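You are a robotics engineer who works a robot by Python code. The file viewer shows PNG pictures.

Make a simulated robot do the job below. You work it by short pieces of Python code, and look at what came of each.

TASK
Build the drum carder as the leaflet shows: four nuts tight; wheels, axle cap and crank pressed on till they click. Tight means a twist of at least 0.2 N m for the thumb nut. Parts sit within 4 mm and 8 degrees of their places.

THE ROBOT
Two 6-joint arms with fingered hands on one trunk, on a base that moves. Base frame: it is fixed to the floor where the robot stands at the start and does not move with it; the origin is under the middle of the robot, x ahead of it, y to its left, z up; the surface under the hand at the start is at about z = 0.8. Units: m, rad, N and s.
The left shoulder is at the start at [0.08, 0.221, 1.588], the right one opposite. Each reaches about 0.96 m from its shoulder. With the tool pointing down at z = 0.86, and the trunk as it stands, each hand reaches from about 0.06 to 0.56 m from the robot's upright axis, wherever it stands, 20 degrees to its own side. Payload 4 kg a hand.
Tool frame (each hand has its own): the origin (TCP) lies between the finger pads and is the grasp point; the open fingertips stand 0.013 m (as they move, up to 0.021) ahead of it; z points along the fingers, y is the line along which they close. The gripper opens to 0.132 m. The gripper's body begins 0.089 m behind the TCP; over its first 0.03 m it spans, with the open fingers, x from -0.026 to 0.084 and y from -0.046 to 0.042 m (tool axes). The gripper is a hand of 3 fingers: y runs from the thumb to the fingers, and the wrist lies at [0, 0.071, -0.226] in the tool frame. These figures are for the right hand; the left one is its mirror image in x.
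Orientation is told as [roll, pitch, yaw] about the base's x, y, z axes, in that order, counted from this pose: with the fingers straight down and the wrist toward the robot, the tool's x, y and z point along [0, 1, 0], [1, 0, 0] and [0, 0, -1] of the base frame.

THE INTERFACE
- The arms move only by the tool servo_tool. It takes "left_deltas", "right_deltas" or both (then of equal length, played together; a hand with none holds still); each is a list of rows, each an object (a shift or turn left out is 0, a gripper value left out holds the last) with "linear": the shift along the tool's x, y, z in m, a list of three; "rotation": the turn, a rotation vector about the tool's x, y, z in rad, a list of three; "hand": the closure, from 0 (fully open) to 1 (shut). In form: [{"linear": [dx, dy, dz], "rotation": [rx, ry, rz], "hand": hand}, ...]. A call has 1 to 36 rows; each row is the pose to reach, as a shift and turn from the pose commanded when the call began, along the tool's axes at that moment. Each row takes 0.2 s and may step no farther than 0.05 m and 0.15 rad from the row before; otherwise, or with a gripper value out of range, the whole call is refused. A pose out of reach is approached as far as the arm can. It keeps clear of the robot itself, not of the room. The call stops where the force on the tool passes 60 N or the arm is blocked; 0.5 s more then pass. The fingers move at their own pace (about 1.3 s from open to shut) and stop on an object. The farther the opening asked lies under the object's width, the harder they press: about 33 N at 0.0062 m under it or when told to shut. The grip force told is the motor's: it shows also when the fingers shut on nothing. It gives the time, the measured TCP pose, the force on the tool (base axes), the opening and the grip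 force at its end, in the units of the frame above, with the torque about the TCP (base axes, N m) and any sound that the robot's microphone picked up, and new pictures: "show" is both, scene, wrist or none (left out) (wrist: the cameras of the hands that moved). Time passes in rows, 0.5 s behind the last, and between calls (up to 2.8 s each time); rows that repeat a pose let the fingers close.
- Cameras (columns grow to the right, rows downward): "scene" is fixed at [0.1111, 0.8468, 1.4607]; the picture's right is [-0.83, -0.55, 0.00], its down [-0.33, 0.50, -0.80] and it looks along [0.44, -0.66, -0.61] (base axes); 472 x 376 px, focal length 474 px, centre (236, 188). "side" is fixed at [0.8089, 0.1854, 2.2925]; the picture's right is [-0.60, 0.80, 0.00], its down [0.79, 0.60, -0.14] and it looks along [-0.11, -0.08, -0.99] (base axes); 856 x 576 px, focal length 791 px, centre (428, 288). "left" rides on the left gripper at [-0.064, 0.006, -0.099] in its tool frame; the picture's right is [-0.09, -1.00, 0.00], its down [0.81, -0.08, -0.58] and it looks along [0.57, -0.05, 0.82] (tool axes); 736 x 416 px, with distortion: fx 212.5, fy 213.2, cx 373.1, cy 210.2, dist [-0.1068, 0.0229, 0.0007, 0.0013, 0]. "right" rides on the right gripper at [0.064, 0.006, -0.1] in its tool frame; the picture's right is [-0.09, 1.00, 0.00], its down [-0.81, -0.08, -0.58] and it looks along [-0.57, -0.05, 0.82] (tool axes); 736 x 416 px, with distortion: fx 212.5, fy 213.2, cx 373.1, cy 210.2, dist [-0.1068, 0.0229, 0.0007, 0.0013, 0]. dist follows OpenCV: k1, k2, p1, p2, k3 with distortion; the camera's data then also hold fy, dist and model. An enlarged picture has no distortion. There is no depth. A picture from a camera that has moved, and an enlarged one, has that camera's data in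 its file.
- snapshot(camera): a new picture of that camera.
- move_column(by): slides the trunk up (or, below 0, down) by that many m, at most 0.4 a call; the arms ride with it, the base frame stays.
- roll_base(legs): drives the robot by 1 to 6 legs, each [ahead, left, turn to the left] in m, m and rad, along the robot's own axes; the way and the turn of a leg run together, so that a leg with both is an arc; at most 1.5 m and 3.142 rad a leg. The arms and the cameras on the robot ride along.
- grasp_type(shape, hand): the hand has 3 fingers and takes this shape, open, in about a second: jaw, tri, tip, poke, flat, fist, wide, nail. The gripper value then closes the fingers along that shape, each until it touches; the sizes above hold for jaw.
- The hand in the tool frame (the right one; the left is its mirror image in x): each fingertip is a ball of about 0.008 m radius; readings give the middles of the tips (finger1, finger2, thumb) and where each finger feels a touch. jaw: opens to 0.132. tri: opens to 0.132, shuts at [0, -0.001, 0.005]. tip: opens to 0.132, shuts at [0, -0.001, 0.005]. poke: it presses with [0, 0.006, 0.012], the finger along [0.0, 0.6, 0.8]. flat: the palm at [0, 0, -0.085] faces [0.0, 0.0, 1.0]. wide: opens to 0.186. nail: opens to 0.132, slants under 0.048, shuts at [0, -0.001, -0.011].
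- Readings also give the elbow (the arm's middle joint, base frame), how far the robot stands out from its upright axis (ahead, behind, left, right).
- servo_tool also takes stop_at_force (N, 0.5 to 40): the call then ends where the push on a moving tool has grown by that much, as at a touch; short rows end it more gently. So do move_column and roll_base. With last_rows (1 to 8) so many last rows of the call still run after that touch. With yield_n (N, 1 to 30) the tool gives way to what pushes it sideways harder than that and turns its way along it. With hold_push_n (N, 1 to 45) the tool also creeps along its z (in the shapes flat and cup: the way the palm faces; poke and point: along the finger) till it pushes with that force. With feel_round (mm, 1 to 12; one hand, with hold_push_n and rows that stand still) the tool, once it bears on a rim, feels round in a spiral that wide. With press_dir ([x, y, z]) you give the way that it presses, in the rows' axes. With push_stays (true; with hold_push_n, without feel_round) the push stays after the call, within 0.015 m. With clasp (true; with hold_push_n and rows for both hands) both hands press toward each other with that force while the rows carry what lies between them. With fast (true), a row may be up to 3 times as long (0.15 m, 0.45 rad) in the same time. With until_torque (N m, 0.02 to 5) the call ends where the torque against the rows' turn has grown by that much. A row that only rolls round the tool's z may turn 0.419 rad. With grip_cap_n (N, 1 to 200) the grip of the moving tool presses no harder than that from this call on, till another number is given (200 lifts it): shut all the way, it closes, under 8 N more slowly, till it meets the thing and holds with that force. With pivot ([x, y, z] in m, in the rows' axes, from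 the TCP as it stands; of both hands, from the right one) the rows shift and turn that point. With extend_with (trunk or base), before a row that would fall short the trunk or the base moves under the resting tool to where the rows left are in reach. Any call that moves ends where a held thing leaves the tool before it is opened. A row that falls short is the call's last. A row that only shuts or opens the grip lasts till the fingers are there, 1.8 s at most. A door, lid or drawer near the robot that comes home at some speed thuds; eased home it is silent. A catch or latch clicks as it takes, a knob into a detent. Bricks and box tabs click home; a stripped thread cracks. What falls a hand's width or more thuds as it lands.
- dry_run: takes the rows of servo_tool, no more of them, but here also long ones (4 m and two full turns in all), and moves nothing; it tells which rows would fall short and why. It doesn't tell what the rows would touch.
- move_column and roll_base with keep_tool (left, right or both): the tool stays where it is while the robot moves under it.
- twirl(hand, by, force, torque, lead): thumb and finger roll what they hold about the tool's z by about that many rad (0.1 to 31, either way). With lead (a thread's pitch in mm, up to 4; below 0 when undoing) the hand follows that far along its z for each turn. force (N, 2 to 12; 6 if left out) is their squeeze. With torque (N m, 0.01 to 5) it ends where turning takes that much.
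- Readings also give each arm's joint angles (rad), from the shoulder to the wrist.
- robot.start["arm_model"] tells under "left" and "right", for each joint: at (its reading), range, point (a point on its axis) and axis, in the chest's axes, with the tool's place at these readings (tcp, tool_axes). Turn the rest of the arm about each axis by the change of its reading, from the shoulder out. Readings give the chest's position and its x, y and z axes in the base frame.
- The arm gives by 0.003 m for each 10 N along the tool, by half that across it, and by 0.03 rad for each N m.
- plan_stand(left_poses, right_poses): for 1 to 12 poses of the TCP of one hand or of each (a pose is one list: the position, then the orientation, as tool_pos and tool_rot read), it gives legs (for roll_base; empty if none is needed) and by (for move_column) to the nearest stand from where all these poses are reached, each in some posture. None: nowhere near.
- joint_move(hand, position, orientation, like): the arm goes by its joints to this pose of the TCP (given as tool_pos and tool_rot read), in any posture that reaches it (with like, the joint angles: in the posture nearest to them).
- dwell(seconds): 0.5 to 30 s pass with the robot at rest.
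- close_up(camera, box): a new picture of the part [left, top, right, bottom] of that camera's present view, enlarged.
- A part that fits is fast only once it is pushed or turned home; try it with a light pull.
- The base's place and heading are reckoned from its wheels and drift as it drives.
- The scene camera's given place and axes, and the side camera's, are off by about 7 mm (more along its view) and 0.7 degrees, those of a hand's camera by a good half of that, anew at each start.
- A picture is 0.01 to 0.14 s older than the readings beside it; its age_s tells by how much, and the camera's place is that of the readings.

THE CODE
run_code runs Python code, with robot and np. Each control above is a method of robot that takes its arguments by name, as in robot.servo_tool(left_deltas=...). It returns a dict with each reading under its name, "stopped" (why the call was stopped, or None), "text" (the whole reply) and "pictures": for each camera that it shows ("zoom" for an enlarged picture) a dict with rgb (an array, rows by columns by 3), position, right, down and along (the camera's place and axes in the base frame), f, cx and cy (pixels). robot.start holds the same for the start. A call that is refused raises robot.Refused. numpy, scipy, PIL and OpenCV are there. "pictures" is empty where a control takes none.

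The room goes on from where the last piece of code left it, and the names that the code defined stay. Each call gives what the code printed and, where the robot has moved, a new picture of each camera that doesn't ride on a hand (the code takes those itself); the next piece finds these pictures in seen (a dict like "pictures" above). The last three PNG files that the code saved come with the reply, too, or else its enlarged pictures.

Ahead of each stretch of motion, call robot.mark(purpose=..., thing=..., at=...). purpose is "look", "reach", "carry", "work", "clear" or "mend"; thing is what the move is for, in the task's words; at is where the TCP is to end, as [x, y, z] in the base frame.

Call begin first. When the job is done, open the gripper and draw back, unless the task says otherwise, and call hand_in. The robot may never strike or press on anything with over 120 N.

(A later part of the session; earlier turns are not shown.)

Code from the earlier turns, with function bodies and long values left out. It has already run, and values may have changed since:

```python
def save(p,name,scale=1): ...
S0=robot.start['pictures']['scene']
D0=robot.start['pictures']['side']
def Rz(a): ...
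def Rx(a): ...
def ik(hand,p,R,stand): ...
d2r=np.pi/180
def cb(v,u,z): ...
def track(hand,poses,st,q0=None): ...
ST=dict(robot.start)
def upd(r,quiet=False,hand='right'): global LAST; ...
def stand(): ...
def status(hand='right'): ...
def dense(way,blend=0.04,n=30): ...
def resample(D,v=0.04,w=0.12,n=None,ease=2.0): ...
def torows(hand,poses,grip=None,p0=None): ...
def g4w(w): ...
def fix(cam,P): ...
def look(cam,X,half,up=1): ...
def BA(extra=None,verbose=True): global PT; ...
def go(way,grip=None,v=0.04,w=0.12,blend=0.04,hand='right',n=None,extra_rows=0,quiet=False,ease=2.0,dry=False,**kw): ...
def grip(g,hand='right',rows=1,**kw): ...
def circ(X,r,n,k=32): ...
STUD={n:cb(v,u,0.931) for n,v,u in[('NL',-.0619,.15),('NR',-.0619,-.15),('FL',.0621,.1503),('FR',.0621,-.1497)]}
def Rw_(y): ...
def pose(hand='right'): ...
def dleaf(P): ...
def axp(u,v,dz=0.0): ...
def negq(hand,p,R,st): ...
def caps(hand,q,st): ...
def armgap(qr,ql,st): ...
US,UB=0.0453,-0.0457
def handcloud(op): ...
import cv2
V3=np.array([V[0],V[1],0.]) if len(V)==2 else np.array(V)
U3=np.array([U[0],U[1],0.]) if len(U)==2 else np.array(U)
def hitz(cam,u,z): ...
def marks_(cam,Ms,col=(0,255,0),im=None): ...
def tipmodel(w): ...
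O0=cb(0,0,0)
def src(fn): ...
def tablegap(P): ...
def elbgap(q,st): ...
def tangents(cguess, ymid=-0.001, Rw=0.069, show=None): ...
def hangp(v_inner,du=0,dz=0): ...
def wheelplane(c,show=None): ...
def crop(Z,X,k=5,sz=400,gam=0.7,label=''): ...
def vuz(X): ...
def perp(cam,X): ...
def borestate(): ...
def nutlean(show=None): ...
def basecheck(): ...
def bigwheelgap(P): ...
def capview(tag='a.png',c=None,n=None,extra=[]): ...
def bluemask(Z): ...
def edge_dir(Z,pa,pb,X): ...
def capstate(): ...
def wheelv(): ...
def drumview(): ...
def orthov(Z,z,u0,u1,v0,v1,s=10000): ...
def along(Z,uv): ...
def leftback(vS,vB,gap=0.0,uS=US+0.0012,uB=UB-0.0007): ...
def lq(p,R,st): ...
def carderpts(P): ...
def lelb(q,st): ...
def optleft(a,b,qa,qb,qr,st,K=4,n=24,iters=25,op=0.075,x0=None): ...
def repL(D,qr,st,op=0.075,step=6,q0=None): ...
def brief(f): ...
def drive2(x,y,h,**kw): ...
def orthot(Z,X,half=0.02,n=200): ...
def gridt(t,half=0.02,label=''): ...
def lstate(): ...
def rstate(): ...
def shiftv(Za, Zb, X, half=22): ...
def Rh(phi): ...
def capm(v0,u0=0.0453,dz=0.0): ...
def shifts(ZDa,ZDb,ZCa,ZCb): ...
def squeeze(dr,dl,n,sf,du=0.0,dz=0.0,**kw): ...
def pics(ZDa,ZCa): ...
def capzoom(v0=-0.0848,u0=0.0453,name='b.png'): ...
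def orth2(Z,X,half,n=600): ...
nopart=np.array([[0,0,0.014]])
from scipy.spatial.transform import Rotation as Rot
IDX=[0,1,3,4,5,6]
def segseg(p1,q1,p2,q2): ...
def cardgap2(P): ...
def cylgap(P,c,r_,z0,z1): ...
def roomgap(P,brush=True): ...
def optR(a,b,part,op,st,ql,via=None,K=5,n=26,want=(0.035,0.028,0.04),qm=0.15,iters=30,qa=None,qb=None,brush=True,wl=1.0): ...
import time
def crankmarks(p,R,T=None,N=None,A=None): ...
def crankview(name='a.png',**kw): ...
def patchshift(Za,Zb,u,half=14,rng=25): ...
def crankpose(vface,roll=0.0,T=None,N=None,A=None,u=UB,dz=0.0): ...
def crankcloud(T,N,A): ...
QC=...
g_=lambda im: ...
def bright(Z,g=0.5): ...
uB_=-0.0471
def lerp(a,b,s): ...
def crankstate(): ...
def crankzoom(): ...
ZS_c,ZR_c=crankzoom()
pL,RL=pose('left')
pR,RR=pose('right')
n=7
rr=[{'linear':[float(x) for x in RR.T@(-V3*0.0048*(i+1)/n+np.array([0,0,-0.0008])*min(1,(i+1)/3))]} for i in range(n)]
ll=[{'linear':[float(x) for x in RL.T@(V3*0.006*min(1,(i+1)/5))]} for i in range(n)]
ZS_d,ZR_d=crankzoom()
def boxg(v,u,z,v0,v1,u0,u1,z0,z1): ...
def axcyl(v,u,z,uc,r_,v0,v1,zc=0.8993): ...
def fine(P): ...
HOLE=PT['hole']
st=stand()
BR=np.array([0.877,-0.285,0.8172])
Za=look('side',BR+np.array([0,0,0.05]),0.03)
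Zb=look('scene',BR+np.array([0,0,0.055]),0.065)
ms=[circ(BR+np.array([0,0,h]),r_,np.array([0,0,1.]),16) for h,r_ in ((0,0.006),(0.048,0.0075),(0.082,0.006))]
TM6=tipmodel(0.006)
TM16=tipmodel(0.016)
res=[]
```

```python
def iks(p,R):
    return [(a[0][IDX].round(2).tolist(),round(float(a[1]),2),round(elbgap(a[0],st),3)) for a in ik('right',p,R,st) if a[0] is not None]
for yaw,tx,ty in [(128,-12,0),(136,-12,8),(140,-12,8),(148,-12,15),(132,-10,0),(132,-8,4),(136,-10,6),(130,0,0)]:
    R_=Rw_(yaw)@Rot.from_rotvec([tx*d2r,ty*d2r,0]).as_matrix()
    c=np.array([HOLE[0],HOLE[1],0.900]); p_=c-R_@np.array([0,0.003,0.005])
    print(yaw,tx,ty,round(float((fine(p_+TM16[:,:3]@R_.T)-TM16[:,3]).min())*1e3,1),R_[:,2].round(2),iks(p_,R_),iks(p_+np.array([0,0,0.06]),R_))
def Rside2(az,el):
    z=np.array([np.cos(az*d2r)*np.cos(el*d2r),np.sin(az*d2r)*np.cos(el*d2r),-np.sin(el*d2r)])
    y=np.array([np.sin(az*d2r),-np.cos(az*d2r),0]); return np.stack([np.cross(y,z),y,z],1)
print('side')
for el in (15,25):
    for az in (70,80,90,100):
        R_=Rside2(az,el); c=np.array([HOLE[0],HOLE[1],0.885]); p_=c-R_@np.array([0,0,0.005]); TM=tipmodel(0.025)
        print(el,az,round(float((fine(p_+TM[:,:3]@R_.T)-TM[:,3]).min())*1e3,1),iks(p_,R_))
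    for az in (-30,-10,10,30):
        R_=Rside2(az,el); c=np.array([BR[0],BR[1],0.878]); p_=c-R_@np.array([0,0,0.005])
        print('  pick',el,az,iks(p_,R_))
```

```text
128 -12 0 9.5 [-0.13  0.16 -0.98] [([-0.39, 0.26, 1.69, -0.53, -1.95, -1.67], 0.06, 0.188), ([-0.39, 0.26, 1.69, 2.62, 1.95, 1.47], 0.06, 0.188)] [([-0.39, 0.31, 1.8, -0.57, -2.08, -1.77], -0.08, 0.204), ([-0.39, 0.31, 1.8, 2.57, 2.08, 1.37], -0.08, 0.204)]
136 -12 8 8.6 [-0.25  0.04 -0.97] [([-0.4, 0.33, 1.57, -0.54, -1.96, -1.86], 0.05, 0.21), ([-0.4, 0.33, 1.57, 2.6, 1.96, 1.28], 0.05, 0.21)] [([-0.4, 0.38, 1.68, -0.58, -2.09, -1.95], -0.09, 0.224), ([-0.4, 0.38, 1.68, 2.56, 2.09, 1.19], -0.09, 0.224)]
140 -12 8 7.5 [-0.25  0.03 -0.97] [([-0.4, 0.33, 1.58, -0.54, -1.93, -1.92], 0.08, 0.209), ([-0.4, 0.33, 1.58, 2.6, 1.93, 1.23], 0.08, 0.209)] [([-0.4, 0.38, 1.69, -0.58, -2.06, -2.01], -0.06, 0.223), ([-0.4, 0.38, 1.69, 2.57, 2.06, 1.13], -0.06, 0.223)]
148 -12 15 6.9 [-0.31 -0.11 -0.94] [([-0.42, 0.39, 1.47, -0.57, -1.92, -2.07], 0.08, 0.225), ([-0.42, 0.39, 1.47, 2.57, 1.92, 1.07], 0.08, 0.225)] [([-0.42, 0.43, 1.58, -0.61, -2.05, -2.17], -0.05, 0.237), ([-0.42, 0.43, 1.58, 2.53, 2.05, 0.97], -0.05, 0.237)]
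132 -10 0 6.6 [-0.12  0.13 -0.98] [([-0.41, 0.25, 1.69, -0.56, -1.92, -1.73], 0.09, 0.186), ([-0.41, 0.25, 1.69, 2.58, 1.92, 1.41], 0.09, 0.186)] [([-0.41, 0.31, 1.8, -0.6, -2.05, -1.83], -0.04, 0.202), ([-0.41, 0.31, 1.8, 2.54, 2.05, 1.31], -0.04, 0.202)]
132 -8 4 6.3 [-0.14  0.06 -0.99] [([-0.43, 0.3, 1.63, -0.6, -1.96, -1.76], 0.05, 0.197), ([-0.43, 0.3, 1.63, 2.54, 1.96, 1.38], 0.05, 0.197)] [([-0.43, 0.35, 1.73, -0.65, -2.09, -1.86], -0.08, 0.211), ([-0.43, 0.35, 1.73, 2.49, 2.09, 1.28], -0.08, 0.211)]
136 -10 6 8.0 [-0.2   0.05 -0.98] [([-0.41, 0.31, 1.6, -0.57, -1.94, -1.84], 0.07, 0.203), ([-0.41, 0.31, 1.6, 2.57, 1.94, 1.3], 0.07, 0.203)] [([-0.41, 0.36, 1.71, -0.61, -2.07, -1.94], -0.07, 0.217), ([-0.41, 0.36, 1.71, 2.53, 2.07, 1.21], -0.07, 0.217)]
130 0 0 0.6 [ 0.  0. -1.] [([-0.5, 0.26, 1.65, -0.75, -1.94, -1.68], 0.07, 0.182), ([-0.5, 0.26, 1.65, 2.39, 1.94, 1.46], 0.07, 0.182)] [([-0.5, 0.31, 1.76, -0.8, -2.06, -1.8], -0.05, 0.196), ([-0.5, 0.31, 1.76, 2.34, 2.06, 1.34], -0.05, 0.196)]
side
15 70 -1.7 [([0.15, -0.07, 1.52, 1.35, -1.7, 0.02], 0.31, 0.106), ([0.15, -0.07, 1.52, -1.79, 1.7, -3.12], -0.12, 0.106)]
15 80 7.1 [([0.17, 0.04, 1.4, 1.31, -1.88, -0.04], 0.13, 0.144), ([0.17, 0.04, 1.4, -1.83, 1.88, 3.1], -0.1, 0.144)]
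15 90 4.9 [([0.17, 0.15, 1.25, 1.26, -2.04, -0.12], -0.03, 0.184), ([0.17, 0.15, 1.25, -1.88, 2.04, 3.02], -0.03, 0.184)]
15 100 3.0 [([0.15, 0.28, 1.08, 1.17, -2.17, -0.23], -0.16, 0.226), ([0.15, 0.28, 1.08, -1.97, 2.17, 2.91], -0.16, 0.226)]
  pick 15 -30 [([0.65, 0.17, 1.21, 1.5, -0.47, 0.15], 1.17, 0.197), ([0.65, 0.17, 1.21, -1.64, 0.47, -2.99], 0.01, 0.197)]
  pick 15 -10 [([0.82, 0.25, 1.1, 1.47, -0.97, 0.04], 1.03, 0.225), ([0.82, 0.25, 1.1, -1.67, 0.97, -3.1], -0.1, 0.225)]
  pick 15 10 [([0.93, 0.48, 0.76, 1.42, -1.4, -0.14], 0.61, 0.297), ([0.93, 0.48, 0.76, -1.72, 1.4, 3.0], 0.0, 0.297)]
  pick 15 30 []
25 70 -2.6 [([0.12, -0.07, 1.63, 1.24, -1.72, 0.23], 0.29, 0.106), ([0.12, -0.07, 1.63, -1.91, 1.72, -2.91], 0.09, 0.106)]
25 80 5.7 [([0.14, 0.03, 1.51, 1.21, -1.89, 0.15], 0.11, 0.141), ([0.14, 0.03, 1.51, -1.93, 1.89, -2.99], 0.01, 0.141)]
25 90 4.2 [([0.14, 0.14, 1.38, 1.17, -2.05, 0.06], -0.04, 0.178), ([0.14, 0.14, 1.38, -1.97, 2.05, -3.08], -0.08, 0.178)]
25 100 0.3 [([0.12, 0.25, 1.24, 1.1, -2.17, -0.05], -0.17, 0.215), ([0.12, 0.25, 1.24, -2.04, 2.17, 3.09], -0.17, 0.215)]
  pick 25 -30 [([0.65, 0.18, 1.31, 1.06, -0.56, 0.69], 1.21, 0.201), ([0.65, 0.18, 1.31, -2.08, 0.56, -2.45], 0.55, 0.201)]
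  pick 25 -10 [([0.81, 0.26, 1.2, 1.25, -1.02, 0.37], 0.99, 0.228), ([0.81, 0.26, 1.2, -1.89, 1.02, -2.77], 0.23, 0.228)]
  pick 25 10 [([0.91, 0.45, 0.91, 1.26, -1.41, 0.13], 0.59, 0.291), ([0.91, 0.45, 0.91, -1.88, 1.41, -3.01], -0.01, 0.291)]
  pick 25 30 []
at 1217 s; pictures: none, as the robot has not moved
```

```python
Zsh=fix('side',robot.close_up(camera='side',box=[0,20,300,330])['pictures']['zoom'])
Zsc=fix('scene',robot.close_up(camera='scene',box=[200,0,400,130])['pictures']['zoom'])
save(np.hstack([cv2.resize(Zsh['rgb'],None,fx=576/Zsh['rgb'].shape[0],fy=576/Zsh['rgb'].shape[0]),cv2.resize(bright(Zsc,0.7)['rgb'],None,fx=576/Zsc['rgb'].shape[0],fy=576/Zsc['rgb'].shape[0])]),'a.png',1)
print(Zsh['rgb'].shape,Zsc['rgb'].shape)
Dd=fix('side',D0)
for nm,u in (('near corner',(196,119)),('wall corner',(95,258)),('near top',(175,100)),('wall top',(66,241))):
    print(nm,[hitz(Dd,np.array(u,float),z).round(3).tolist() for z in (1.0,1.1,1.2,1.3,1.4)])
for h in (1.40,1.45,1.50,1.55):
    s2_=(st[0],st[1],st[2],h); o=[]
    R_=Rw_(128)@Rx(-6*d2r)
    for z in (0.905,0.935):
        q=negq('right',np.array([HOLE[0],HOLE[1],z]),R_,s2_); o.append(None if q is None else (q[0][IDX].round(2).tolist(),round(float(q[1]),2)))
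    q=negq('right',np.array([BR[0],BR[1],0.898]),Rw_(118)@Rx(-6*d2r),s2_); o.append(None if q is None else (q[0][IDX].round(2).tolist(),round(float(q[1]),2),round(float(q[2]),3)))
    print(h,o)
```

```text
(576, 856, 3) (376, 472, 3)
near corner [[0.68, -0.403, 1.0], [0.69, -0.357, 1.1], [0.7, -0.311, 1.2], [0.71, -0.265, 1.3], [0.72, -0.22, 1.4]]
wall corner [[0.966, -0.383, 1.0], [0.954, -0.338, 1.1], [0.941, -0.294, 1.2], [0.929, -0.25, 1.3], [0.917, -0.206, 1.4]]
near top [[0.676, -0.452, 1.0], [0.686, -0.403, 1.1], [0.697, -0.353, 1.2], [0.707, -0.304, 1.3], [0.717, -0.254, 1.4]]
wall top [[0.973, -0.439, 1.0], [0.96, -0.391, 1.1], [0.948, -0.342, 1.2], [0.935, -0.294, 1.3], [0.923, -0.245, 1.4]]
1.4 [([-0.45, 0.26, 1.67, -0.64, -1.96, -1.66], 0.05), ([-0.45, 0.29, 1.73, -0.66, -2.02, -1.71], -0.02), ([0.57, 0.78, 0.81, -0.48, -1.22, -2.18], 0.77, 0.689)]
1.45 [([-0.45, 0.24, 1.56, -0.61, -1.85, -1.57], 0.16), ([-0.45, 0.25, 1.63, -0.63, -1.92, -1.63], 0.09), ([0.57, 0.83, 0.56, -0.52, -1.05, -2.08], 0.52, 0.71)]
1.5 [([-0.45, 0.23, 1.42, -0.59, -1.73, -1.49], 0.28), ([-0.45, 0.23, 1.51, -0.6, -1.8, -1.54], 0.21), None]
1.55 [([-0.45, 0.25, 1.26, -0.59, -1.6, -1.41], 0.4), ([-0.45, 0.24, 1.36, -0.59, -1.68, -1.46], 0.33), None]
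at 1217 s; pictures: a.png
```

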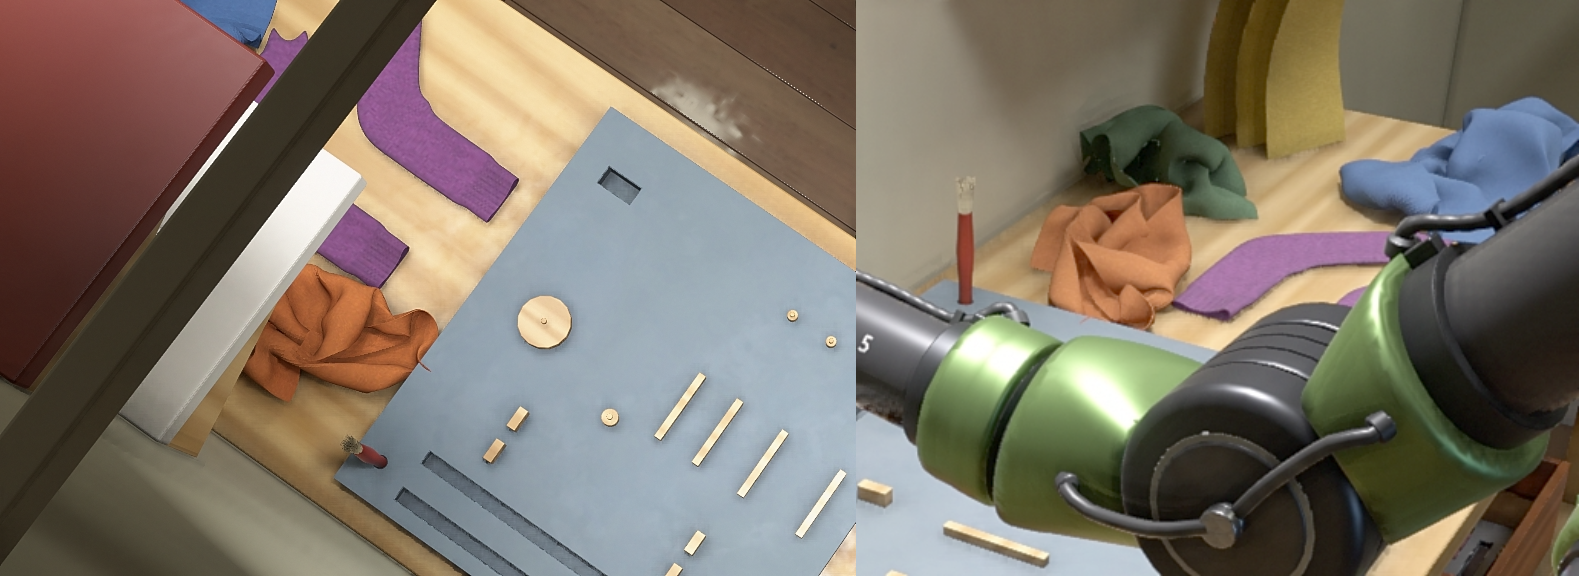

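```python
st=stand(); ql=np.array(ST['left_joint angles']); pR,RR=pose('right'); pL,RL=pose('left')
RBp=Rw_(115)@Rx(-3*d2r)
BRtop=np.array([0.8772,-0.2853,0.893])
pBp=BRtop-RBp@np.array([0,0.0028,0.0045]); print(pBp)
a_=(pR-V3*0.036+np.array([0,0,0.003])-U3*0.004,RR@Rz(3*d2r)); b_=(pBp+np.array([0,0,0.062]),RBp)
t0=time.time()
DB,QB=optR(a_,b_,nopart,0.03,st,ql,via=[(0.3,QC[50]),(0.6,QC[24])],iters=14,K=4,n=22,want=(0.035,0.028,0.04),qm=0.15,brush=False); print(time.time()-t0)
TM=tipmodel(0.03)
print([round(float((fine(p+TM[:,:3]@R.T)-TM[:,3]).min()),3) for p,R in DB[:40:3]])
print([round(float((cylgap(p+TM[:,:3]@R.T,BR[:2],0.009,0.81,0.932)-TM[:,3]).min()),3) for p,R in DB[60::2]])
```

```text
[ 0.87848124 -0.28804763  0.89734729]
cost 2.619
0 [0.438 0.296 0.9  ] z [ 1.  -0.  -0.1] room,card,left,arm,elb,qm [0.069 0.024 0.041 0.132 0.093 0.165] [-1.27 -0.07  1.44 -1.65 -0.94 -2.84]
6 [0.441 0.222 0.899] z [ 0.97 -0.2  -0.16] room,card,left,arm,elb,qm [0.072 0.04  0.053 0.143 0.103 0.223] [-1.3  -0.15  1.54 -1.59 -1.17 -2.78]
12 [0.456 0.155 0.898] z [ 0.9  -0.37 -0.22] room,card,left,arm,elb,qm [0.052 0.026 0.085 0.135 0.113 0.291] [-1.25 -0.21  1.62 -1.56 -1.31 -2.71]
18 [0.479 0.098 0.899] z [ 0.81 -0.52 -0.28] room,card,left,arm,elb,qm [0.043 0.023 0.083 0.12  0.117 0.359] [-1.13 -0.26  1.69 -1.53 -1.39 -2.64]
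24 [0.504 0.05  0.9  ] z [ 0.68 -0.64 -0.35] room,card,left,arm,elb,qm [0.039 0.052 0.069 0.107 0.11  0.418] [-0.97 -0.27  1.74 -1.5  -1.42 -2.58]
30 [0.533 0.011 0.901] z [ 0.53 -0.73 -0.43] room,card,left,arm,elb,qm [0.039 0.057 0.06  0.094 0.097 0.459] [-0.78 -0.25  1.77 -1.46 -1.43 -2.54]
36 [ 0.567 -0.024  0.903] z [ 0.37 -0.77 -0.53] room,card,left,arm,elb,qm [0.05  0.083 0.07  0.048 0.088 0.483] [-0.57 -0.19  1.78 -1.39 -1.43 -2.52]
42 [ 0.609 -0.058  0.906] z [ 0.21 -0.75 -0.63] room,card,left,arm,elb,qm [0.045 0.122 0.083 0.043 0.098 0.499] [-0.36 -0.09  1.76 -1.3  -1.43 -2.5 ]
48 [ 0.655 -0.096  0.911] z [ 0.08 -0.69 -0.72] room,card,left,arm,elb,qm [0.05  0.174 0.106 0.09  0.131 0.515] [-0.15  0.02  1.72 -1.2  -1.42 -2.49]
54 [ 0.703 -0.137  0.918] z [-0.02 -0.58 -0.81] room,card,left,arm,elb,qm [0.053 0.231 0.127 0.149 0.181 0.541] [ 0.03  0.16  1.64 -1.09 -1.43 -2.46]
60 [ 0.748 -0.175  0.925] z [-0.08 -0.46 -0.89] room,card,left,arm,elb,qm [0.073 0.293 0.18  0.154 0.235 0.561] [ 0.18  0.3   1.53 -0.97 -1.45 -2.42]
66 [ 0.792 -0.211  0.934] z [-0.11 -0.31 -0.95] room,card,left,arm,elb,qm [0.092 0.349 0.248 0.1   0.288 0.551] [ 0.31  0.45  1.39 -0.84 -1.46 -2.36]
72 [ 0.833 -0.246  0.945] z [-0.09 -0.15 -0.98] room,card,left,arm,elb,qm [0.054 0.404 0.287 0.058 0.336 0.563] [ 0.43  0.6   1.22 -0.7  -1.44 -2.3 ]
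78 [ 0.872 -0.282  0.957] z [-0.04  0.02 -1.  ] room,card,left,arm,elb,qm [0.024 0.46  0.289 0.029 0.376 0.613] [ 0.54  0.74  1.03 -0.55 -1.39 -2.22]
79 [ 0.878 -0.288  0.959] z [-0.02  0.05 -1.  ] room,card,left,arm,elb,qm [0.02  0.469 0.289 0.025 0.382 0.627] [ 0.55  0.76  1.   -0.52 -1.38 -2.2 ]
44.5540874004364
[0.018, 0.018, 0.04, 0.039, 0.032, 0.034, 0.029, 0.041, 0.06, 0.072, 0.086, 0.106, 0.13, 0.143]
[0.111, 0.092, 0.075, 0.06, 0.046, 0.034, 0.02, 0.005, 0.006, 0.012]
at 1217 s; pictures: none, as the robot has not moved
```

```python
DB2=[(p+np.array([0,0,0.012])*np.clip((i-55)/17,0,1)**1.0*(1 if i<=72 else 1-0.6*(i-72)/7),R) for i,(p,R) in enumerate(DB)]
head=[(pR-V3*0.004,RR),(pR-V3*0.014,RR),(pR-V3*0.027+np.array([0,0,0.002]),RR@Rz(1.5*d2r))]
PR_=head+resample(dense([head[-1],DB2[0],DB2[2]],0.006)+DB2[3:],0.042,0.125,None,2.0); n=len(PR_); print(n)
gR=[float(g4w(w_)) for w_ in [0.023,0.024,0.026]+[0.028]*(n-3)]
wayL=[(pL,RL),(pL+V3*0.006+np.array([0,0,0.06]),RL),(np.array([0.660,0.362,1.018]),Rw_(-88)),(np.array([0.44,0.43,1.01]),Rw_(-105)),(np.array([0.29,0.47,0.94]),Rw_(-100))]
DLw=dense(wayL,0.04)
PL_=resample(DLw,0.03,0.1,n-3,3.0); PL_=[(pL,RL)]*3+PL_
mR,QR_=track('right',PR_,st,np.array(ST['right_joint angles'])); mL,QL_=track('left',PL_,st,ql); print(mR,mL)
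HL=handcloud(0.075)*np.array([-1,1,1]); TML=tipmodel(0.075)*np.array([-1,1,1,1])
for i in range(n):
    p,R=PL_[i]; P=p+HL@R.T; PT_=p+TML[:,:3]@R.T; pr,Rr=PR_[i]; TMr=tipmodel(0.026)
    print(i,p.round(3),'L card %.3f tips %.3f leaf %.3f'%(fine(P).min(),(fine(PT_)-TML[:,3]).min(),dleaf(P).min()),armgap(QR_[i],QL_[i],st),'lelb %.3f'%lelb(QL_[i],st),QL_[i][IDX].round(2),'| R %.3f'%(fine(pr+TMr[:,:3]@Rr.T)-TMr[:,3]).min())
print(robot.dry_run(right_deltas=torows('right',PR_,gR),left_deltas=torows('left',PL_))['text'][:300])
```

```text
29
0.10310341961160185 0.05008505591875312
0 [0.664 0.362 0.903] L card 0.003 tips 0.006 leaf 0.038 (0.05, 'cam', 'elbow') lelb 0.296 [-0.37  0.63  1.06 -0.7  -1.78 -1.52] | R 0.000
1 [0.664 0.362 0.903] L card 0.003 tips 0.006 leaf 0.038 (0.047, 'cam', 'elbow') lelb 0.296 [-0.37  0.63  1.06 -0.7  -1.78 -1.52] | R 0.005
2 [0.664 0.362 0.903] L card 0.003 tips 0.006 leaf 0.038 (0.043, 'cam', 'elbow') lelb 0.296 [-0.37  0.63  1.06 -0.7  -1.78 -1.52] | R 0.012
3 [0.665 0.362 0.907] L card 0.003 tips 0.006 leaf 0.040 (0.042, 'cam', 'elbow') lelb 0.297 [-0.37  0.64  1.07 -0.71 -1.79 -1.53] | R 0.017
4 [0.666 0.362 0.918] L card 0.004 tips 0.007 leaf 0.044 (0.044, 'cam', 'elbow') lelb 0.298 [-0.37  0.64  1.09 -0.71 -1.81 -1.55] | R 0.018
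5 [0.667 0.363 0.936] L card 0.008 tips 0.012 leaf 0.052 (0.055, 'cam', 'elbow') lelb 0.301 [-0.37  0.65  1.13 -0.72 -1.84 -1.58] | R 0.039
6 [0.668 0.363 0.958] L card 0.025 tips 0.027 leaf 0.062 (0.071, 'cam', 'elbow') lelb 0.303 [-0.37  0.66  1.17 -0.73 -1.88 -1.63] | R 0.040
7 [0.667 0.362 0.98 ] L card 0.022 tips 0.025 leaf 0.076 (0.089, 'cam', 'elbow') lelb 0.303 [-0.37  0.66  1.23 -0.74 -1.91 -1.69] | R 0.033
8 [0.661 0.363 1.001] L card 0.025 tips 0.027 leaf 0.094 (0.092, 'wrist', 'elbow') lelb 0.301 [-0.37  0.65  1.32 -0.75 -1.93 -1.78] | R 0.032
9 [0.645 0.367 1.014] L card 0.033 tips 0.032 leaf 0.116 (0.074, 'wrist', 'elbow') lelb 0.291 [-0.37  0.61  1.43 -0.76 -1.94 -1.87] | R 0.032
10 [0.624 0.373 1.017] L card 0.036 tips 0.035 leaf 0.136 (0.057, 'wrist', 'elbow') lelb 0.277 [-0.36  0.55  1.54 -0.77 -1.95 -1.94] | R 0.052
11 [0.603 0.38  1.016] L card 0.035 tips 0.034 leaf 0.155 (0.048, 'wrist', 'elbow') lelb 0.262 [-0.34  0.5   1.64 -0.77 -1.96 -2.  ] | R 0.068
12 [0.582 0.386 1.015] L card 0.036 tips 0.035 leaf 0.173 (0.05, 'wrist', 'elbow') lelb 0.248 [-0.33  0.44  1.72 -0.76 -1.96 -2.05] | R 0.079
13 [0.561 0.393 1.014] L card 0.037 tips 0.036 leaf 0.191 (0.066, 'wrist', 'elbow') lelb 0.233 [-0.31  0.39  1.81 -0.76 -1.95 -2.1 ] | R 0.097
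14 [0.54  0.399 1.014] L card 0.038 tips 0.038 leaf 0.207 (0.096, 'wrist', 'elbow') lelb 0.219 [-0.3   0.34  1.89 -0.75 -1.95 -2.15] | R 0.121
15 [0.519 0.405 1.013] L card 0.033 tips 0.034 leaf 0.223 (0.11, 'wrist', 'fing') lelb 0.205 [-0.28  0.28  1.97 -0.73 -1.94 -2.2 ] | R 0.137
16 [0.498 0.412 1.012] L card 0.031 tips 0.032 leaf 0.239 (0.116, 'wrist', 'fing') lelb 0.190 [-0.26  0.23  2.04 -0.72 -1.93 -2.24] | R 0.154
17 [0.477 0.418 1.011] L card 0.031 tips 0.031 leaf 0.255 (0.144, 'wrist', 'fing') lelb 0.176 [-0.23  0.18  2.11 -0.7  -1.92 -2.29] | R 0.177
18 [0.456 0.425 1.009] L card 0.031 tips 0.036 leaf 0.271 (0.19, 'wrist', 'fing') lelb 0.161 [-0.21  0.13  2.17 -0.68 -1.91 -2.33] | R 0.199
19 [0.436 0.431 1.005] L card 0.042 tips 0.048 leaf 0.286 (0.244, 'wrist', 'wrist') lelb 0.146 [-0.18  0.07  2.22 -0.66 -1.89 -2.35] | R 0.221
20 [0.416 0.436 0.998] L card 0.057 tips 0.063 leaf 0.300 (0.28, 'elbow', 'elbow') lelb 0.130 [-0.15  0.02  2.27 -0.65 -1.87 -2.36] | R 0.248
21 [0.396 0.442 0.99 ] L card 0.074 tips 0.079 leaf 0.312 (0.302, 'upper', 'upper') lelb 0.113 [-0.12 -0.04  2.3  -0.63 -1.84 -2.36] | R 0.277
22 [0.377 0.447 0.981] L card 0.092 tips 0.096 leaf 0.325 (0.302, 'upper', 'upper') lelb 0.097 [-0.09 -0.1   2.33 -0.62 -1.81 -2.35] | R 0.302
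23 [0.358 0.452 0.972] L card 0.105 tips 0.110 leaf 0.338 (0.302, 'upper', 'upper') lelb 0.080 [-0.05 -0.16  2.36 -0.6  -1.77 -2.35] | R 0.332
24 [0.338 0.457 0.963] L card 0.119 tips 0.124 leaf 0.352 (0.302, 'upper', 'upper') lelb 0.064 [-0.01 -0.22  2.38 -0.59 -1.73 -2.35] | R 0.364
25 [0.319 0.462 0.954] L card 0.135 tips 0.140 leaf 0.367 (0.302, 'upper', 'upper') lelb 0.049 [ 0.03 -0.27  2.4  -0.57 -1.68 -2.35] | R 0.399
26 [0.303 0.467 0.946] L card 0.150 tips 0.153 leaf 0.380 (0.302, 'upper', 'upper') lelb 0.036 [ 0.07 -0.32  2.41 -0.55 -1.63 -2.36] | R 0.432
27 [0.293 0.469 0.942] L card 0.158 tips 0.162 leaf 0.388 (0.302, 'upper', 'upper') lelb 0.028 [ 0.1  -0.35  2.42 -0.54 -1.6  -2.36] | R 0.456
28 [0.29 0.47 0.94] L card 0.161 tips 0.165 leaf 0.390 (0.302, 'upper', 'upper') lelb 0.026 [ 0.11 -0.36  2.42 -0.54 -1.59 -2.36] | R 0.465
every row is in reach
left fingertips at the last pose, as now bent (base frame): [[0.278, 0.423, 0.934], [0.302, 0.419, 0.934], [0.307, 0.512, 0.935]]
right fingertips at the last pose, as now bent (base frame): [[0.857, -0.29, 0.96], [0.88, -0.282, 0.96], [0.881, -0.313, 0.959]]
at 1217 s; pictures: scene, side
```

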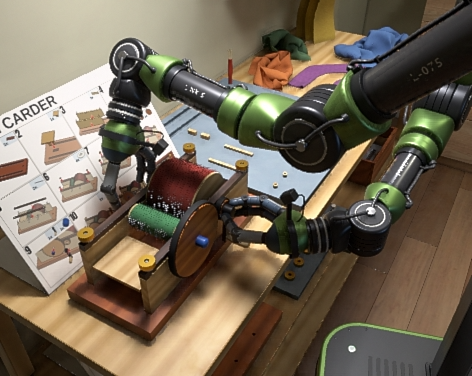

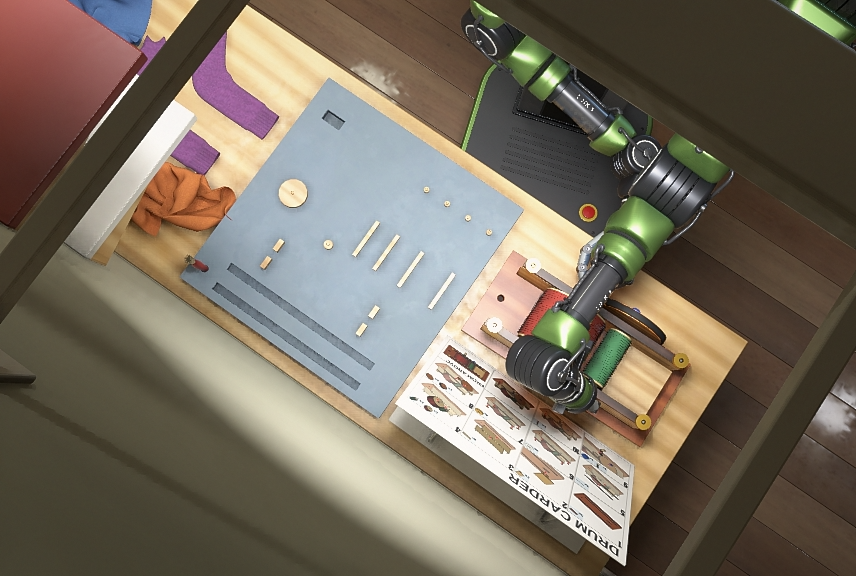

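```python
for p_,y_ in [((0.27,0.455,0.90),-100),((0.225,0.455,0.72),-95),((0.28,0.50,0.86),-95),((0.26,0.52,0.82),-92),((0.25,0.54,0.78),-90),((0.30,0.54,0.90),-90)]:
    q=negq('left',np.array(p_),Rw_(y_),st); c=caps('left',q[0],st)
    P=np.array(p_)+HL@Rw_(y_).T
    cam=np.array(fix('scene',S0)['position'])
    blk=min(segseg(cam,X,c[k][0],c[k][1])-c[k][2] for X in (cb(-0.09,0.19,0.82),cb(-0.14,-0.045,0.84),cb(-0.09,-0.19,0.82),np.array([HOLE[0],HOLE[1],0.93])) for k in c)
    print(p_,y_,q[0][IDX].round(2),round(q[1],2),'lelb',round(lelb(q[0],st),3),'table',tablegap(P).min().round(3),'view',round(blk,3))
```

```text
(0.27, 0.455, 0.9) -100 [ 0.09 -0.47  2.37 -0.55 -1.47 -2.26] 0.19 lelb 0.014 table 0.115 view 0.021
(0.225, 0.455, 0.72) -95 [ 0.19 -0.54  1.88 -0.66 -1.   -1.93] 0.61 lelb -0.004 table 0.095 view 0.077
(0.28, 0.5, 0.86) -95 [ 0.23 -0.39  2.2  -0.54 -1.37 -2.26] 0.37 lelb 0.01 table 0.082 view -0.013
(0.26, 0.52, 0.82) -92 [ 0.34 -0.4   2.09 -0.53 -1.23 -2.24] 0.47 lelb -0.002 table 0.086 view 0.002
(0.25, 0.54, 0.78) -90 [ 0.42 -0.37  1.96 -0.53 -1.12 -2.23] 0.61 lelb 0.001 table 0.093 view 0.012
(0.3, 0.54, 0.9) -90 [ 0.29 -0.24  2.2  -0.54 -1.51 -2.32] 0.36 lelb 0.049 table 0.096 view -0.055
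at 1217 s; pictures: none, as the robot has not moved
```

```python
wayL=[(pL,RL),(pL+V3*0.006+np.array([0,0,0.06]),RL),(np.array([0.660,0.362,1.012]),Rw_(-88)),(np.array([0.43,0.425,1.005]),Rw_(-106)),(np.array([0.30,0.455,0.93]),Rw_(-101)),(np.array([0.27,0.455,0.85]),Rw_(-98))]
DLw=dense(wayL,0.04)
PL_=[(pL,RL)]*3+resample(DLw,0.03,0.1,n-3,3.0)
mL,QL_=track('left',PL_,st,ql); print(mL,min(armgap(QR_[i],QL_[i],st) for i in range(n)),min(lelb(q,st) for q in QL_),[round(float(fine(p+HL@R.T).min()),3) for p,R in PL_])
d_=robot.dry_run(right_deltas=torows('right',PR_,gR),left_deltas=torows('left',PL_))['text']; print(d_[:100]); assert d_.startswith('every row')
assert min(armgap(QR_[i],QL_[i],st) for i in range(n))[0]>0.03
robot.mark(purpose='clear',thing='crank',at=[float(x) for x in head[-1][0]])
r0={'linear':[float(x) for x in RR.T@(V3*0.0012+np.array([0,0,0.0005]))]}
upd(robot.servo_tool(right_deltas=[r0,dict(r0,hand=float(g4w(0.022)))])); rstate()
if ST['stopped'] is None and ST['right_grip_width']>0.019:
    robot.mark(purpose='reach',thing='brush',at=[float(x) for x in pBp])
    upd(robot.servo_tool(right_deltas=torows('right',PR_,gR),left_deltas=torows('left',PL_))); status('left')
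    ZB=look('right',BR+np.array([0,0,0.05]),0.05)
    ms=[circ(BR+np.array([0,0,h]),r_,np.array([0,0,1.]),16) for h,r_ in ((0,0.006),(0.048,0.0075),(0.082,0.006))]
    save(marks_(ZB,ms),'a.png',1.8)
```

```text
0.05772418213947961 (0.042, 'cam', 'elbow') 0.014354006918050694 [0.003, 0.003, 0.003, 0.003, 0.005, 0.011, 0.024, 0.021, 0.026, 0.03, 0.029, 0.03, 0.031, 0.031, 0.029, 0.027, 0.029, 0.044, 0.062, 0.078, 0.095, 0.109, 0.126, 0.141, 0.148, 0.152, 0.155, 0.156, 0.156]
every row is in reach
left fingertips at the last pose, as now bent (base frame): [[0.26, 0.407, 0.8
t 1218.4 stopped None | pos [0.4737 0.3022 0.8976] rpy [ 84.21  -0.7  -89.97] F [0.3, -0.1, -0.2] T [-0.03, -0.04, 0.0] w 0.0191 gf 0.1 q [-1.166, -0.045, 0.0, 1.429, -1.632, -0.819, -2.908]
   > right joints allow a turn about the tool's z of: [1.92, 0.0]
  R tcp [-0.1019 -0.0461  0.8976] F(v,u,z) [ 0.3 -0.1 -0.2] T [-0.03 -0.04  0.  ] w 0.0191 
t 1225.7 stopped None | pos [ 0.8799 -0.2862  0.9638] rpy [  0.12  -3.23 115.1 ] F [-0.1, -0.4, -0.8] T [0.01, -0.02, -0.01] w 0.0275 gf 0.1 q [0.539, 0.773, 0.0, 1.016, -0.518, -1.4, -2.204]
   > left joints allow a turn about the tool's z of: [0.349, -0.873]
   > right joints allow a turn about the tool's z of: [0.873, -0.698]
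t 1225.7 stopped None | pos [0.2705 0.4522 0.8511] rpy [ 1.600e-01 -3.000e-02 -9.783e+01] F [-0.2, -0.4, -1.1] T [-0.01, 0.01, -0.04] w 0.0738 gf 0.1 q [0.099, -0.487, 0.0, 2.244, -0.572, -1.354, -2.154]
   > left joints allow a turn about the tool's z of: [0.349, -0.873]
   > right joints allow a turn about the tool's z of: [0.873, -0.698]
at 1226 s; pictures: scene, side, a.png
```

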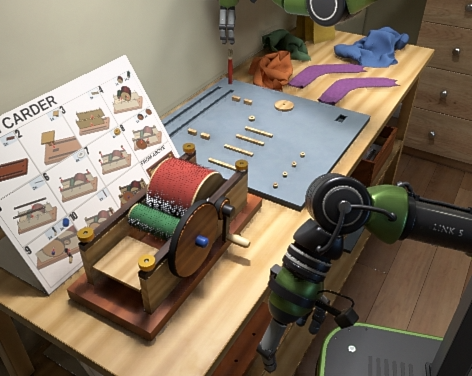

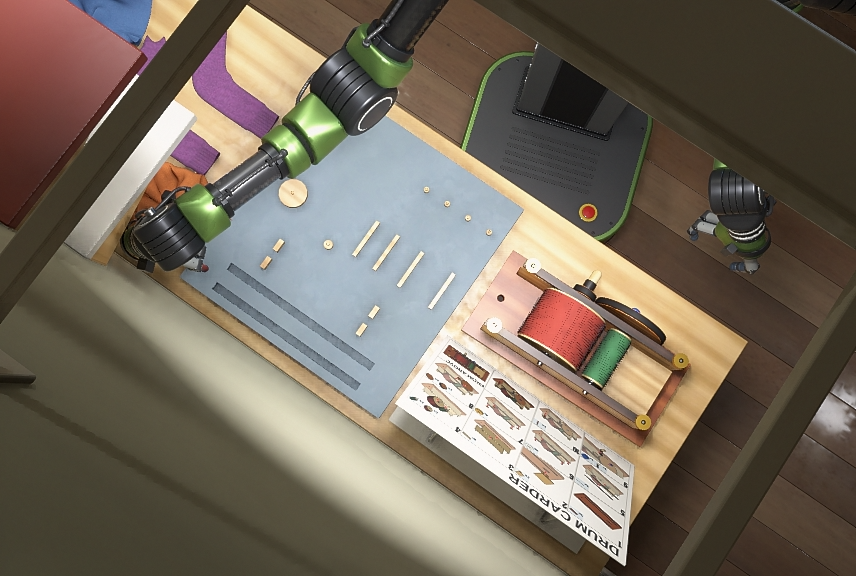

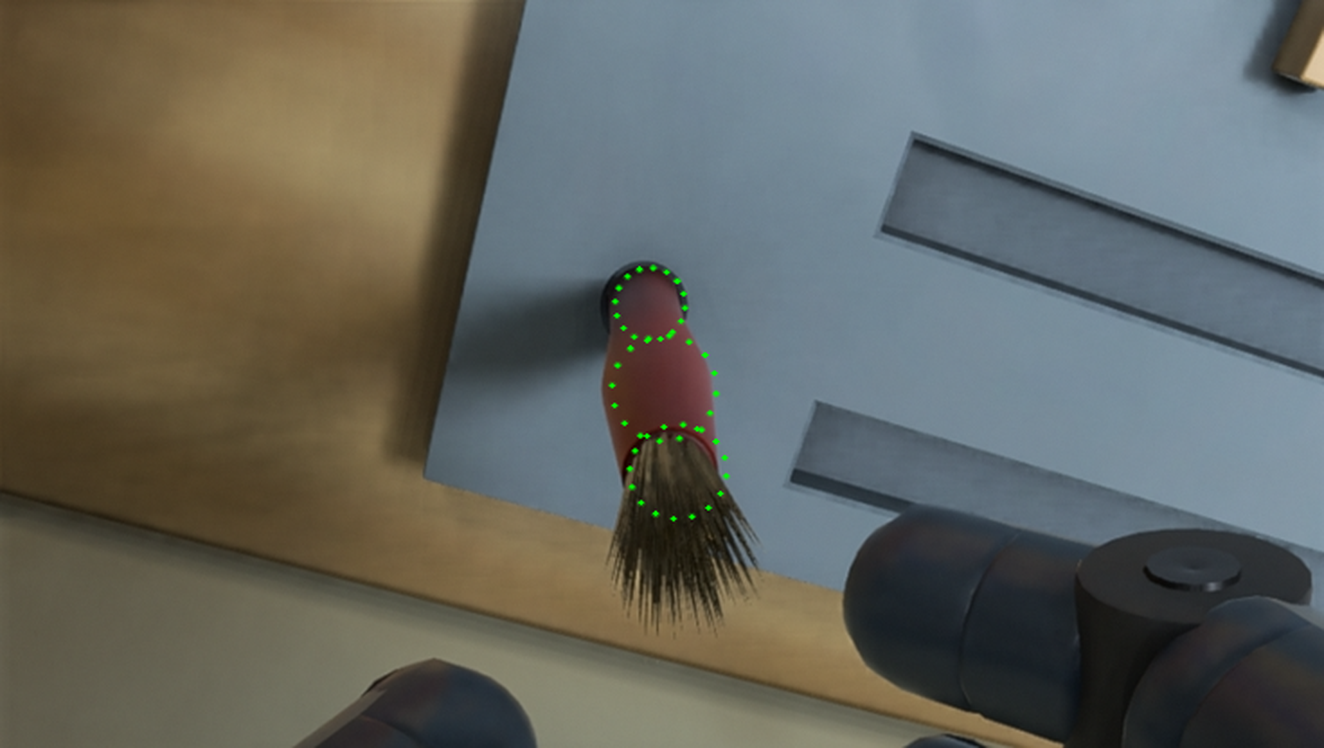

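```python
BR2=np.array([0.8774,-0.2858,0.8172])
BRtop=np.array([BR2[0],BR2[1],0.8925]); pBp=BRtop-RBp@np.array([0,0.0028,0.0045]); print(pBp)
go([(pBp+np.array([0,0,0.045]),RBp),(pBp,RBp)],grip=lambda i,n:float(g4w(0.028 if i<n-2 else 0.02)),v=0.016,w=0.05,blend=0.015)
pR,RR=pose('right'); print('err',((pR-pBp)*1e3).round(1)); print(ST['right_fingertips'])
ZB=look('right',BR2+np.array([0,0,0.06]),0.05)
ms=[circ(BR2+np.array([0,0,h]),r_,np.array([0,0,1.]),16) for h,r_ in ((0,0.006),(0.048,0.0075),(0.082,0.006))]
Zb=look('scene',BR+np.array([0,0,0.065]),0.075)
save(np.hstack([marks_(ZB,ms),cv2.resize(marks_(Zb,ms),(522,416))]),'a.png',1.3)
Zc=look('side',cb(-0.02,0,0.9),0.14); save(Zc['rgb'],'b.png',1.6)
```

```text
[ 0.87868124 -0.28854763  0.89684729]
  IK: lim margin 0.62, maxstep 0.04, end q [ 0.56  0.77  0.    0.82 -0.54 -1.22 -2.11] min|q6| 1.22
t 1227.6 stopped None | pos [ 0.8786 -0.2875  0.8967] rpy [ -0.39  -2.93 115.14] F [-0.4, 0.2, 0.6] T [0.0, 0.01, 0.0] w 0.0201 gf 0.0 q [0.543, 0.766, 0.0, 0.834, -0.543, -1.229, -2.105]
   > right joints allow a turn about the tool's z of: [0.524, -0.698]
err [-0.1  1.1 -0.2]
[[0.0122, 0.0187, 0.0049], [-0.0125, 0.0181, 0.0052], [0.0003, -0.0182, 0.004]]
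at 1228 s; pictures: scene, side, a.png, b.png
```

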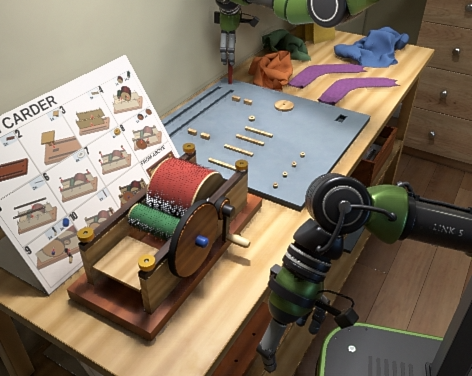

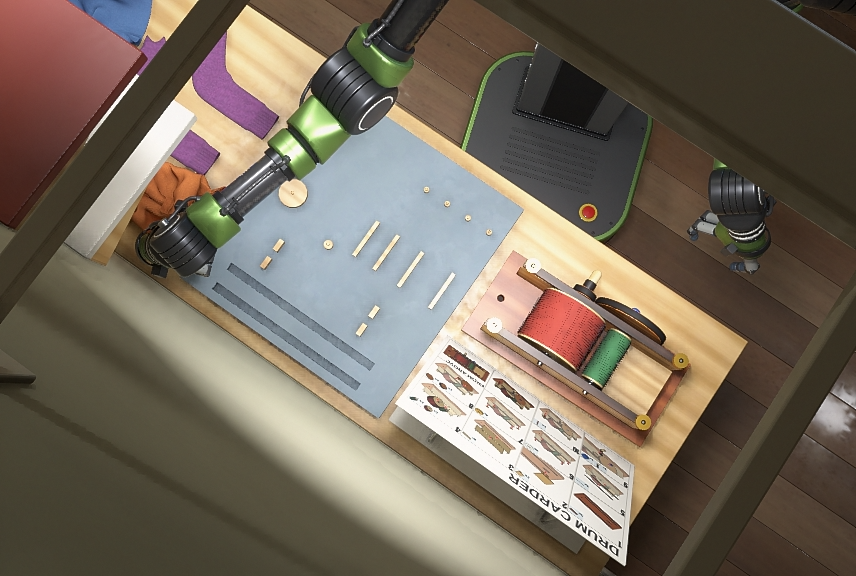

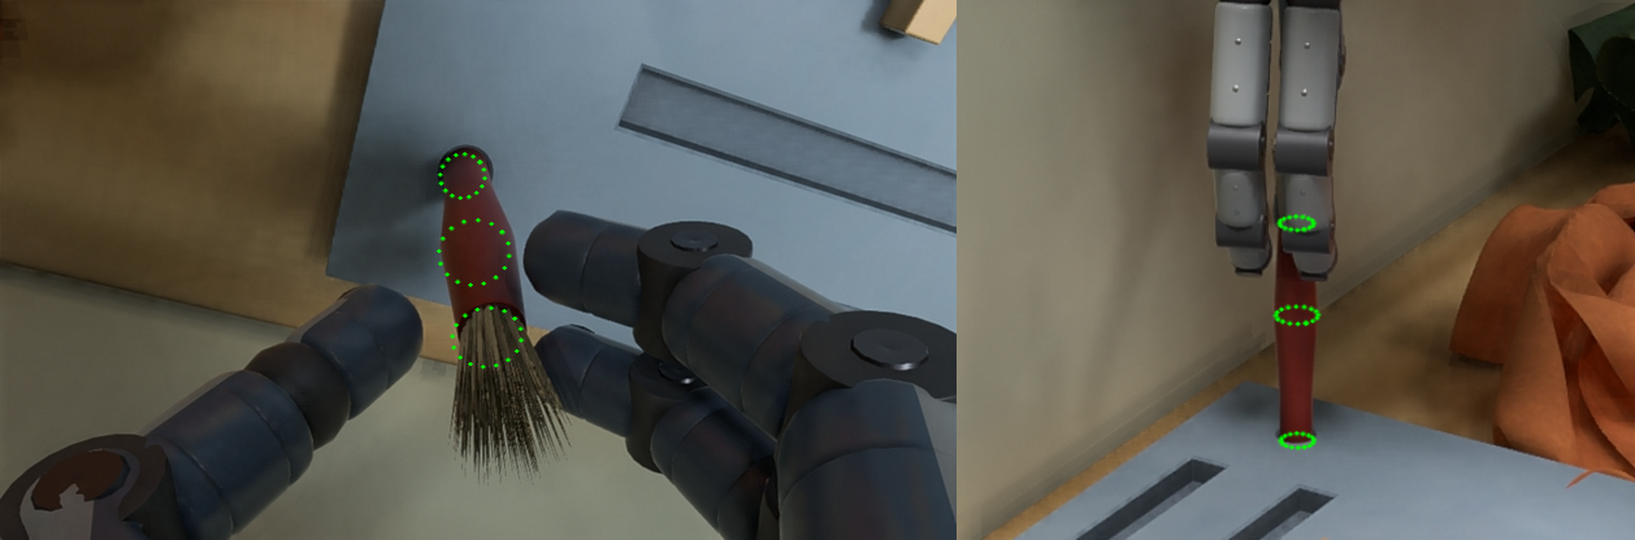

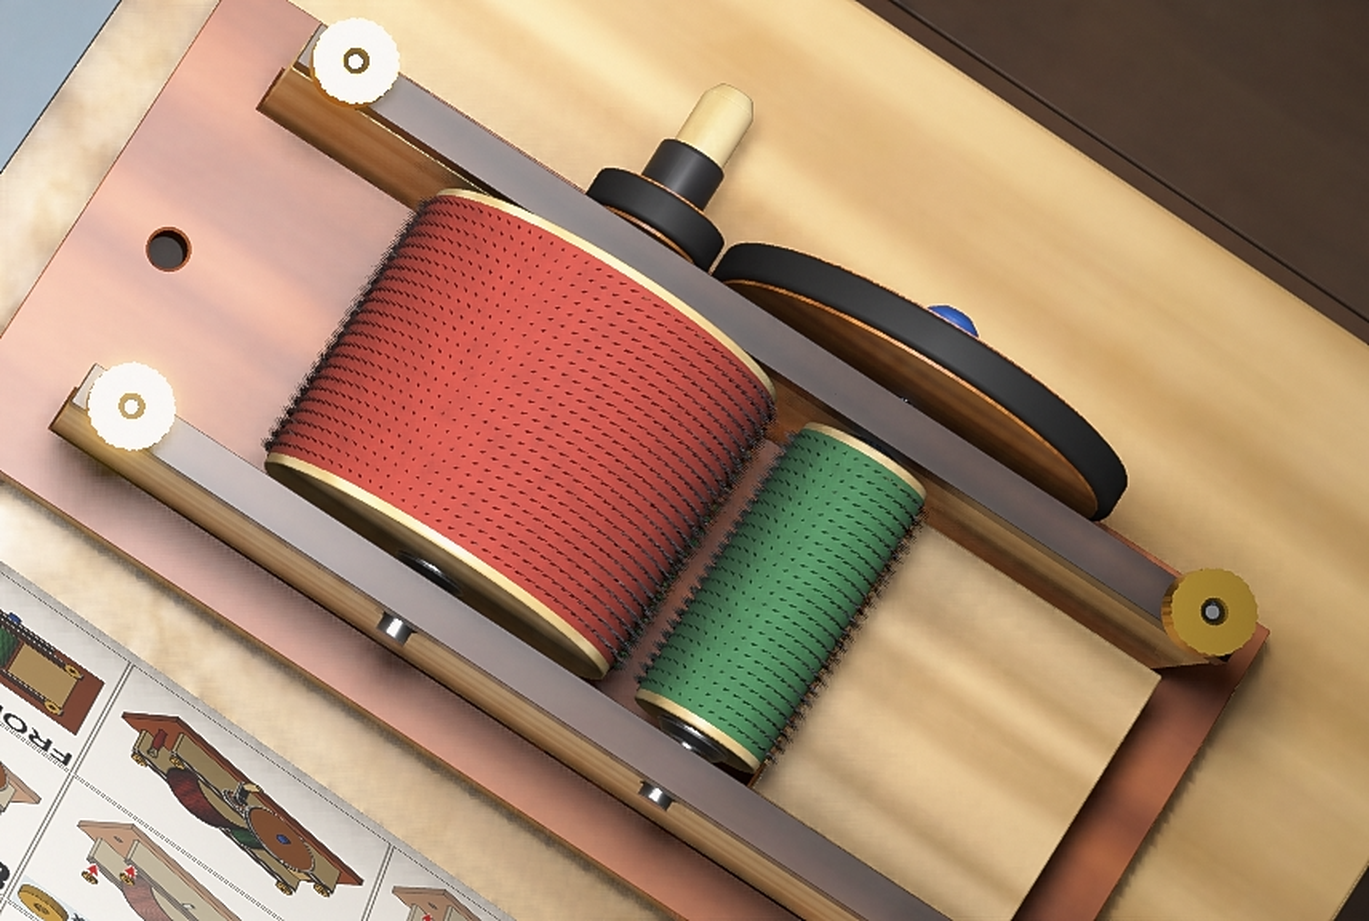

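```python
grip(1.0,rows=1,grip_cap_n=5); rstate()
pR,RR=pose('right')
ZB0=look('right',BR2+np.array([0,0,0.05]),0.05)
Zb=look('scene',BR+np.array([0,0,0.055]),0.075)
save(np.hstack([marks_(ZB0,ms),cv2.resize(marks_(Zb,ms),(522,416))]),'a.png',1.3)
```

```text
t 1229.1 stopped None | pos [ 0.8785 -0.2875  0.8965] rpy [ -0.37  -2.93 115.16] F [0.1, 0.4, 0.1] T [0.01, -0.01, 0.0] w 0.0012 gf 4.7 q [0.543, 0.764, 0.0, 0.834, -0.545, -1.229, -2.105]
   > right_touch: [[0.0069, 0.0085, 0.0058], [-0.0055, 0.0051, 0.0053], [0.0005, -0.0013, 0.0054]]
   > right joints allow a turn about the tool's z of: [0.524, -0.698]
   tips [[0.012, 0.0122, 0.0048], [-0.0121, 0.0073, 0.0048], [0.0006, -0.0074, 0.0039]]
  R tcp [ 0.2595 -0.6634  0.8965] F(v,u,z) [0.1 0.4 0.1] T [ 0.01 -0.01  0.  ] w 0.0012 [[0.0069, 0.0085, 0.0058], [-0.0055, 0.0051, 0.0053], [0.0005, -0.0013, 0.0054]]
at 1229 s; pictures: scene, side, a.png
```

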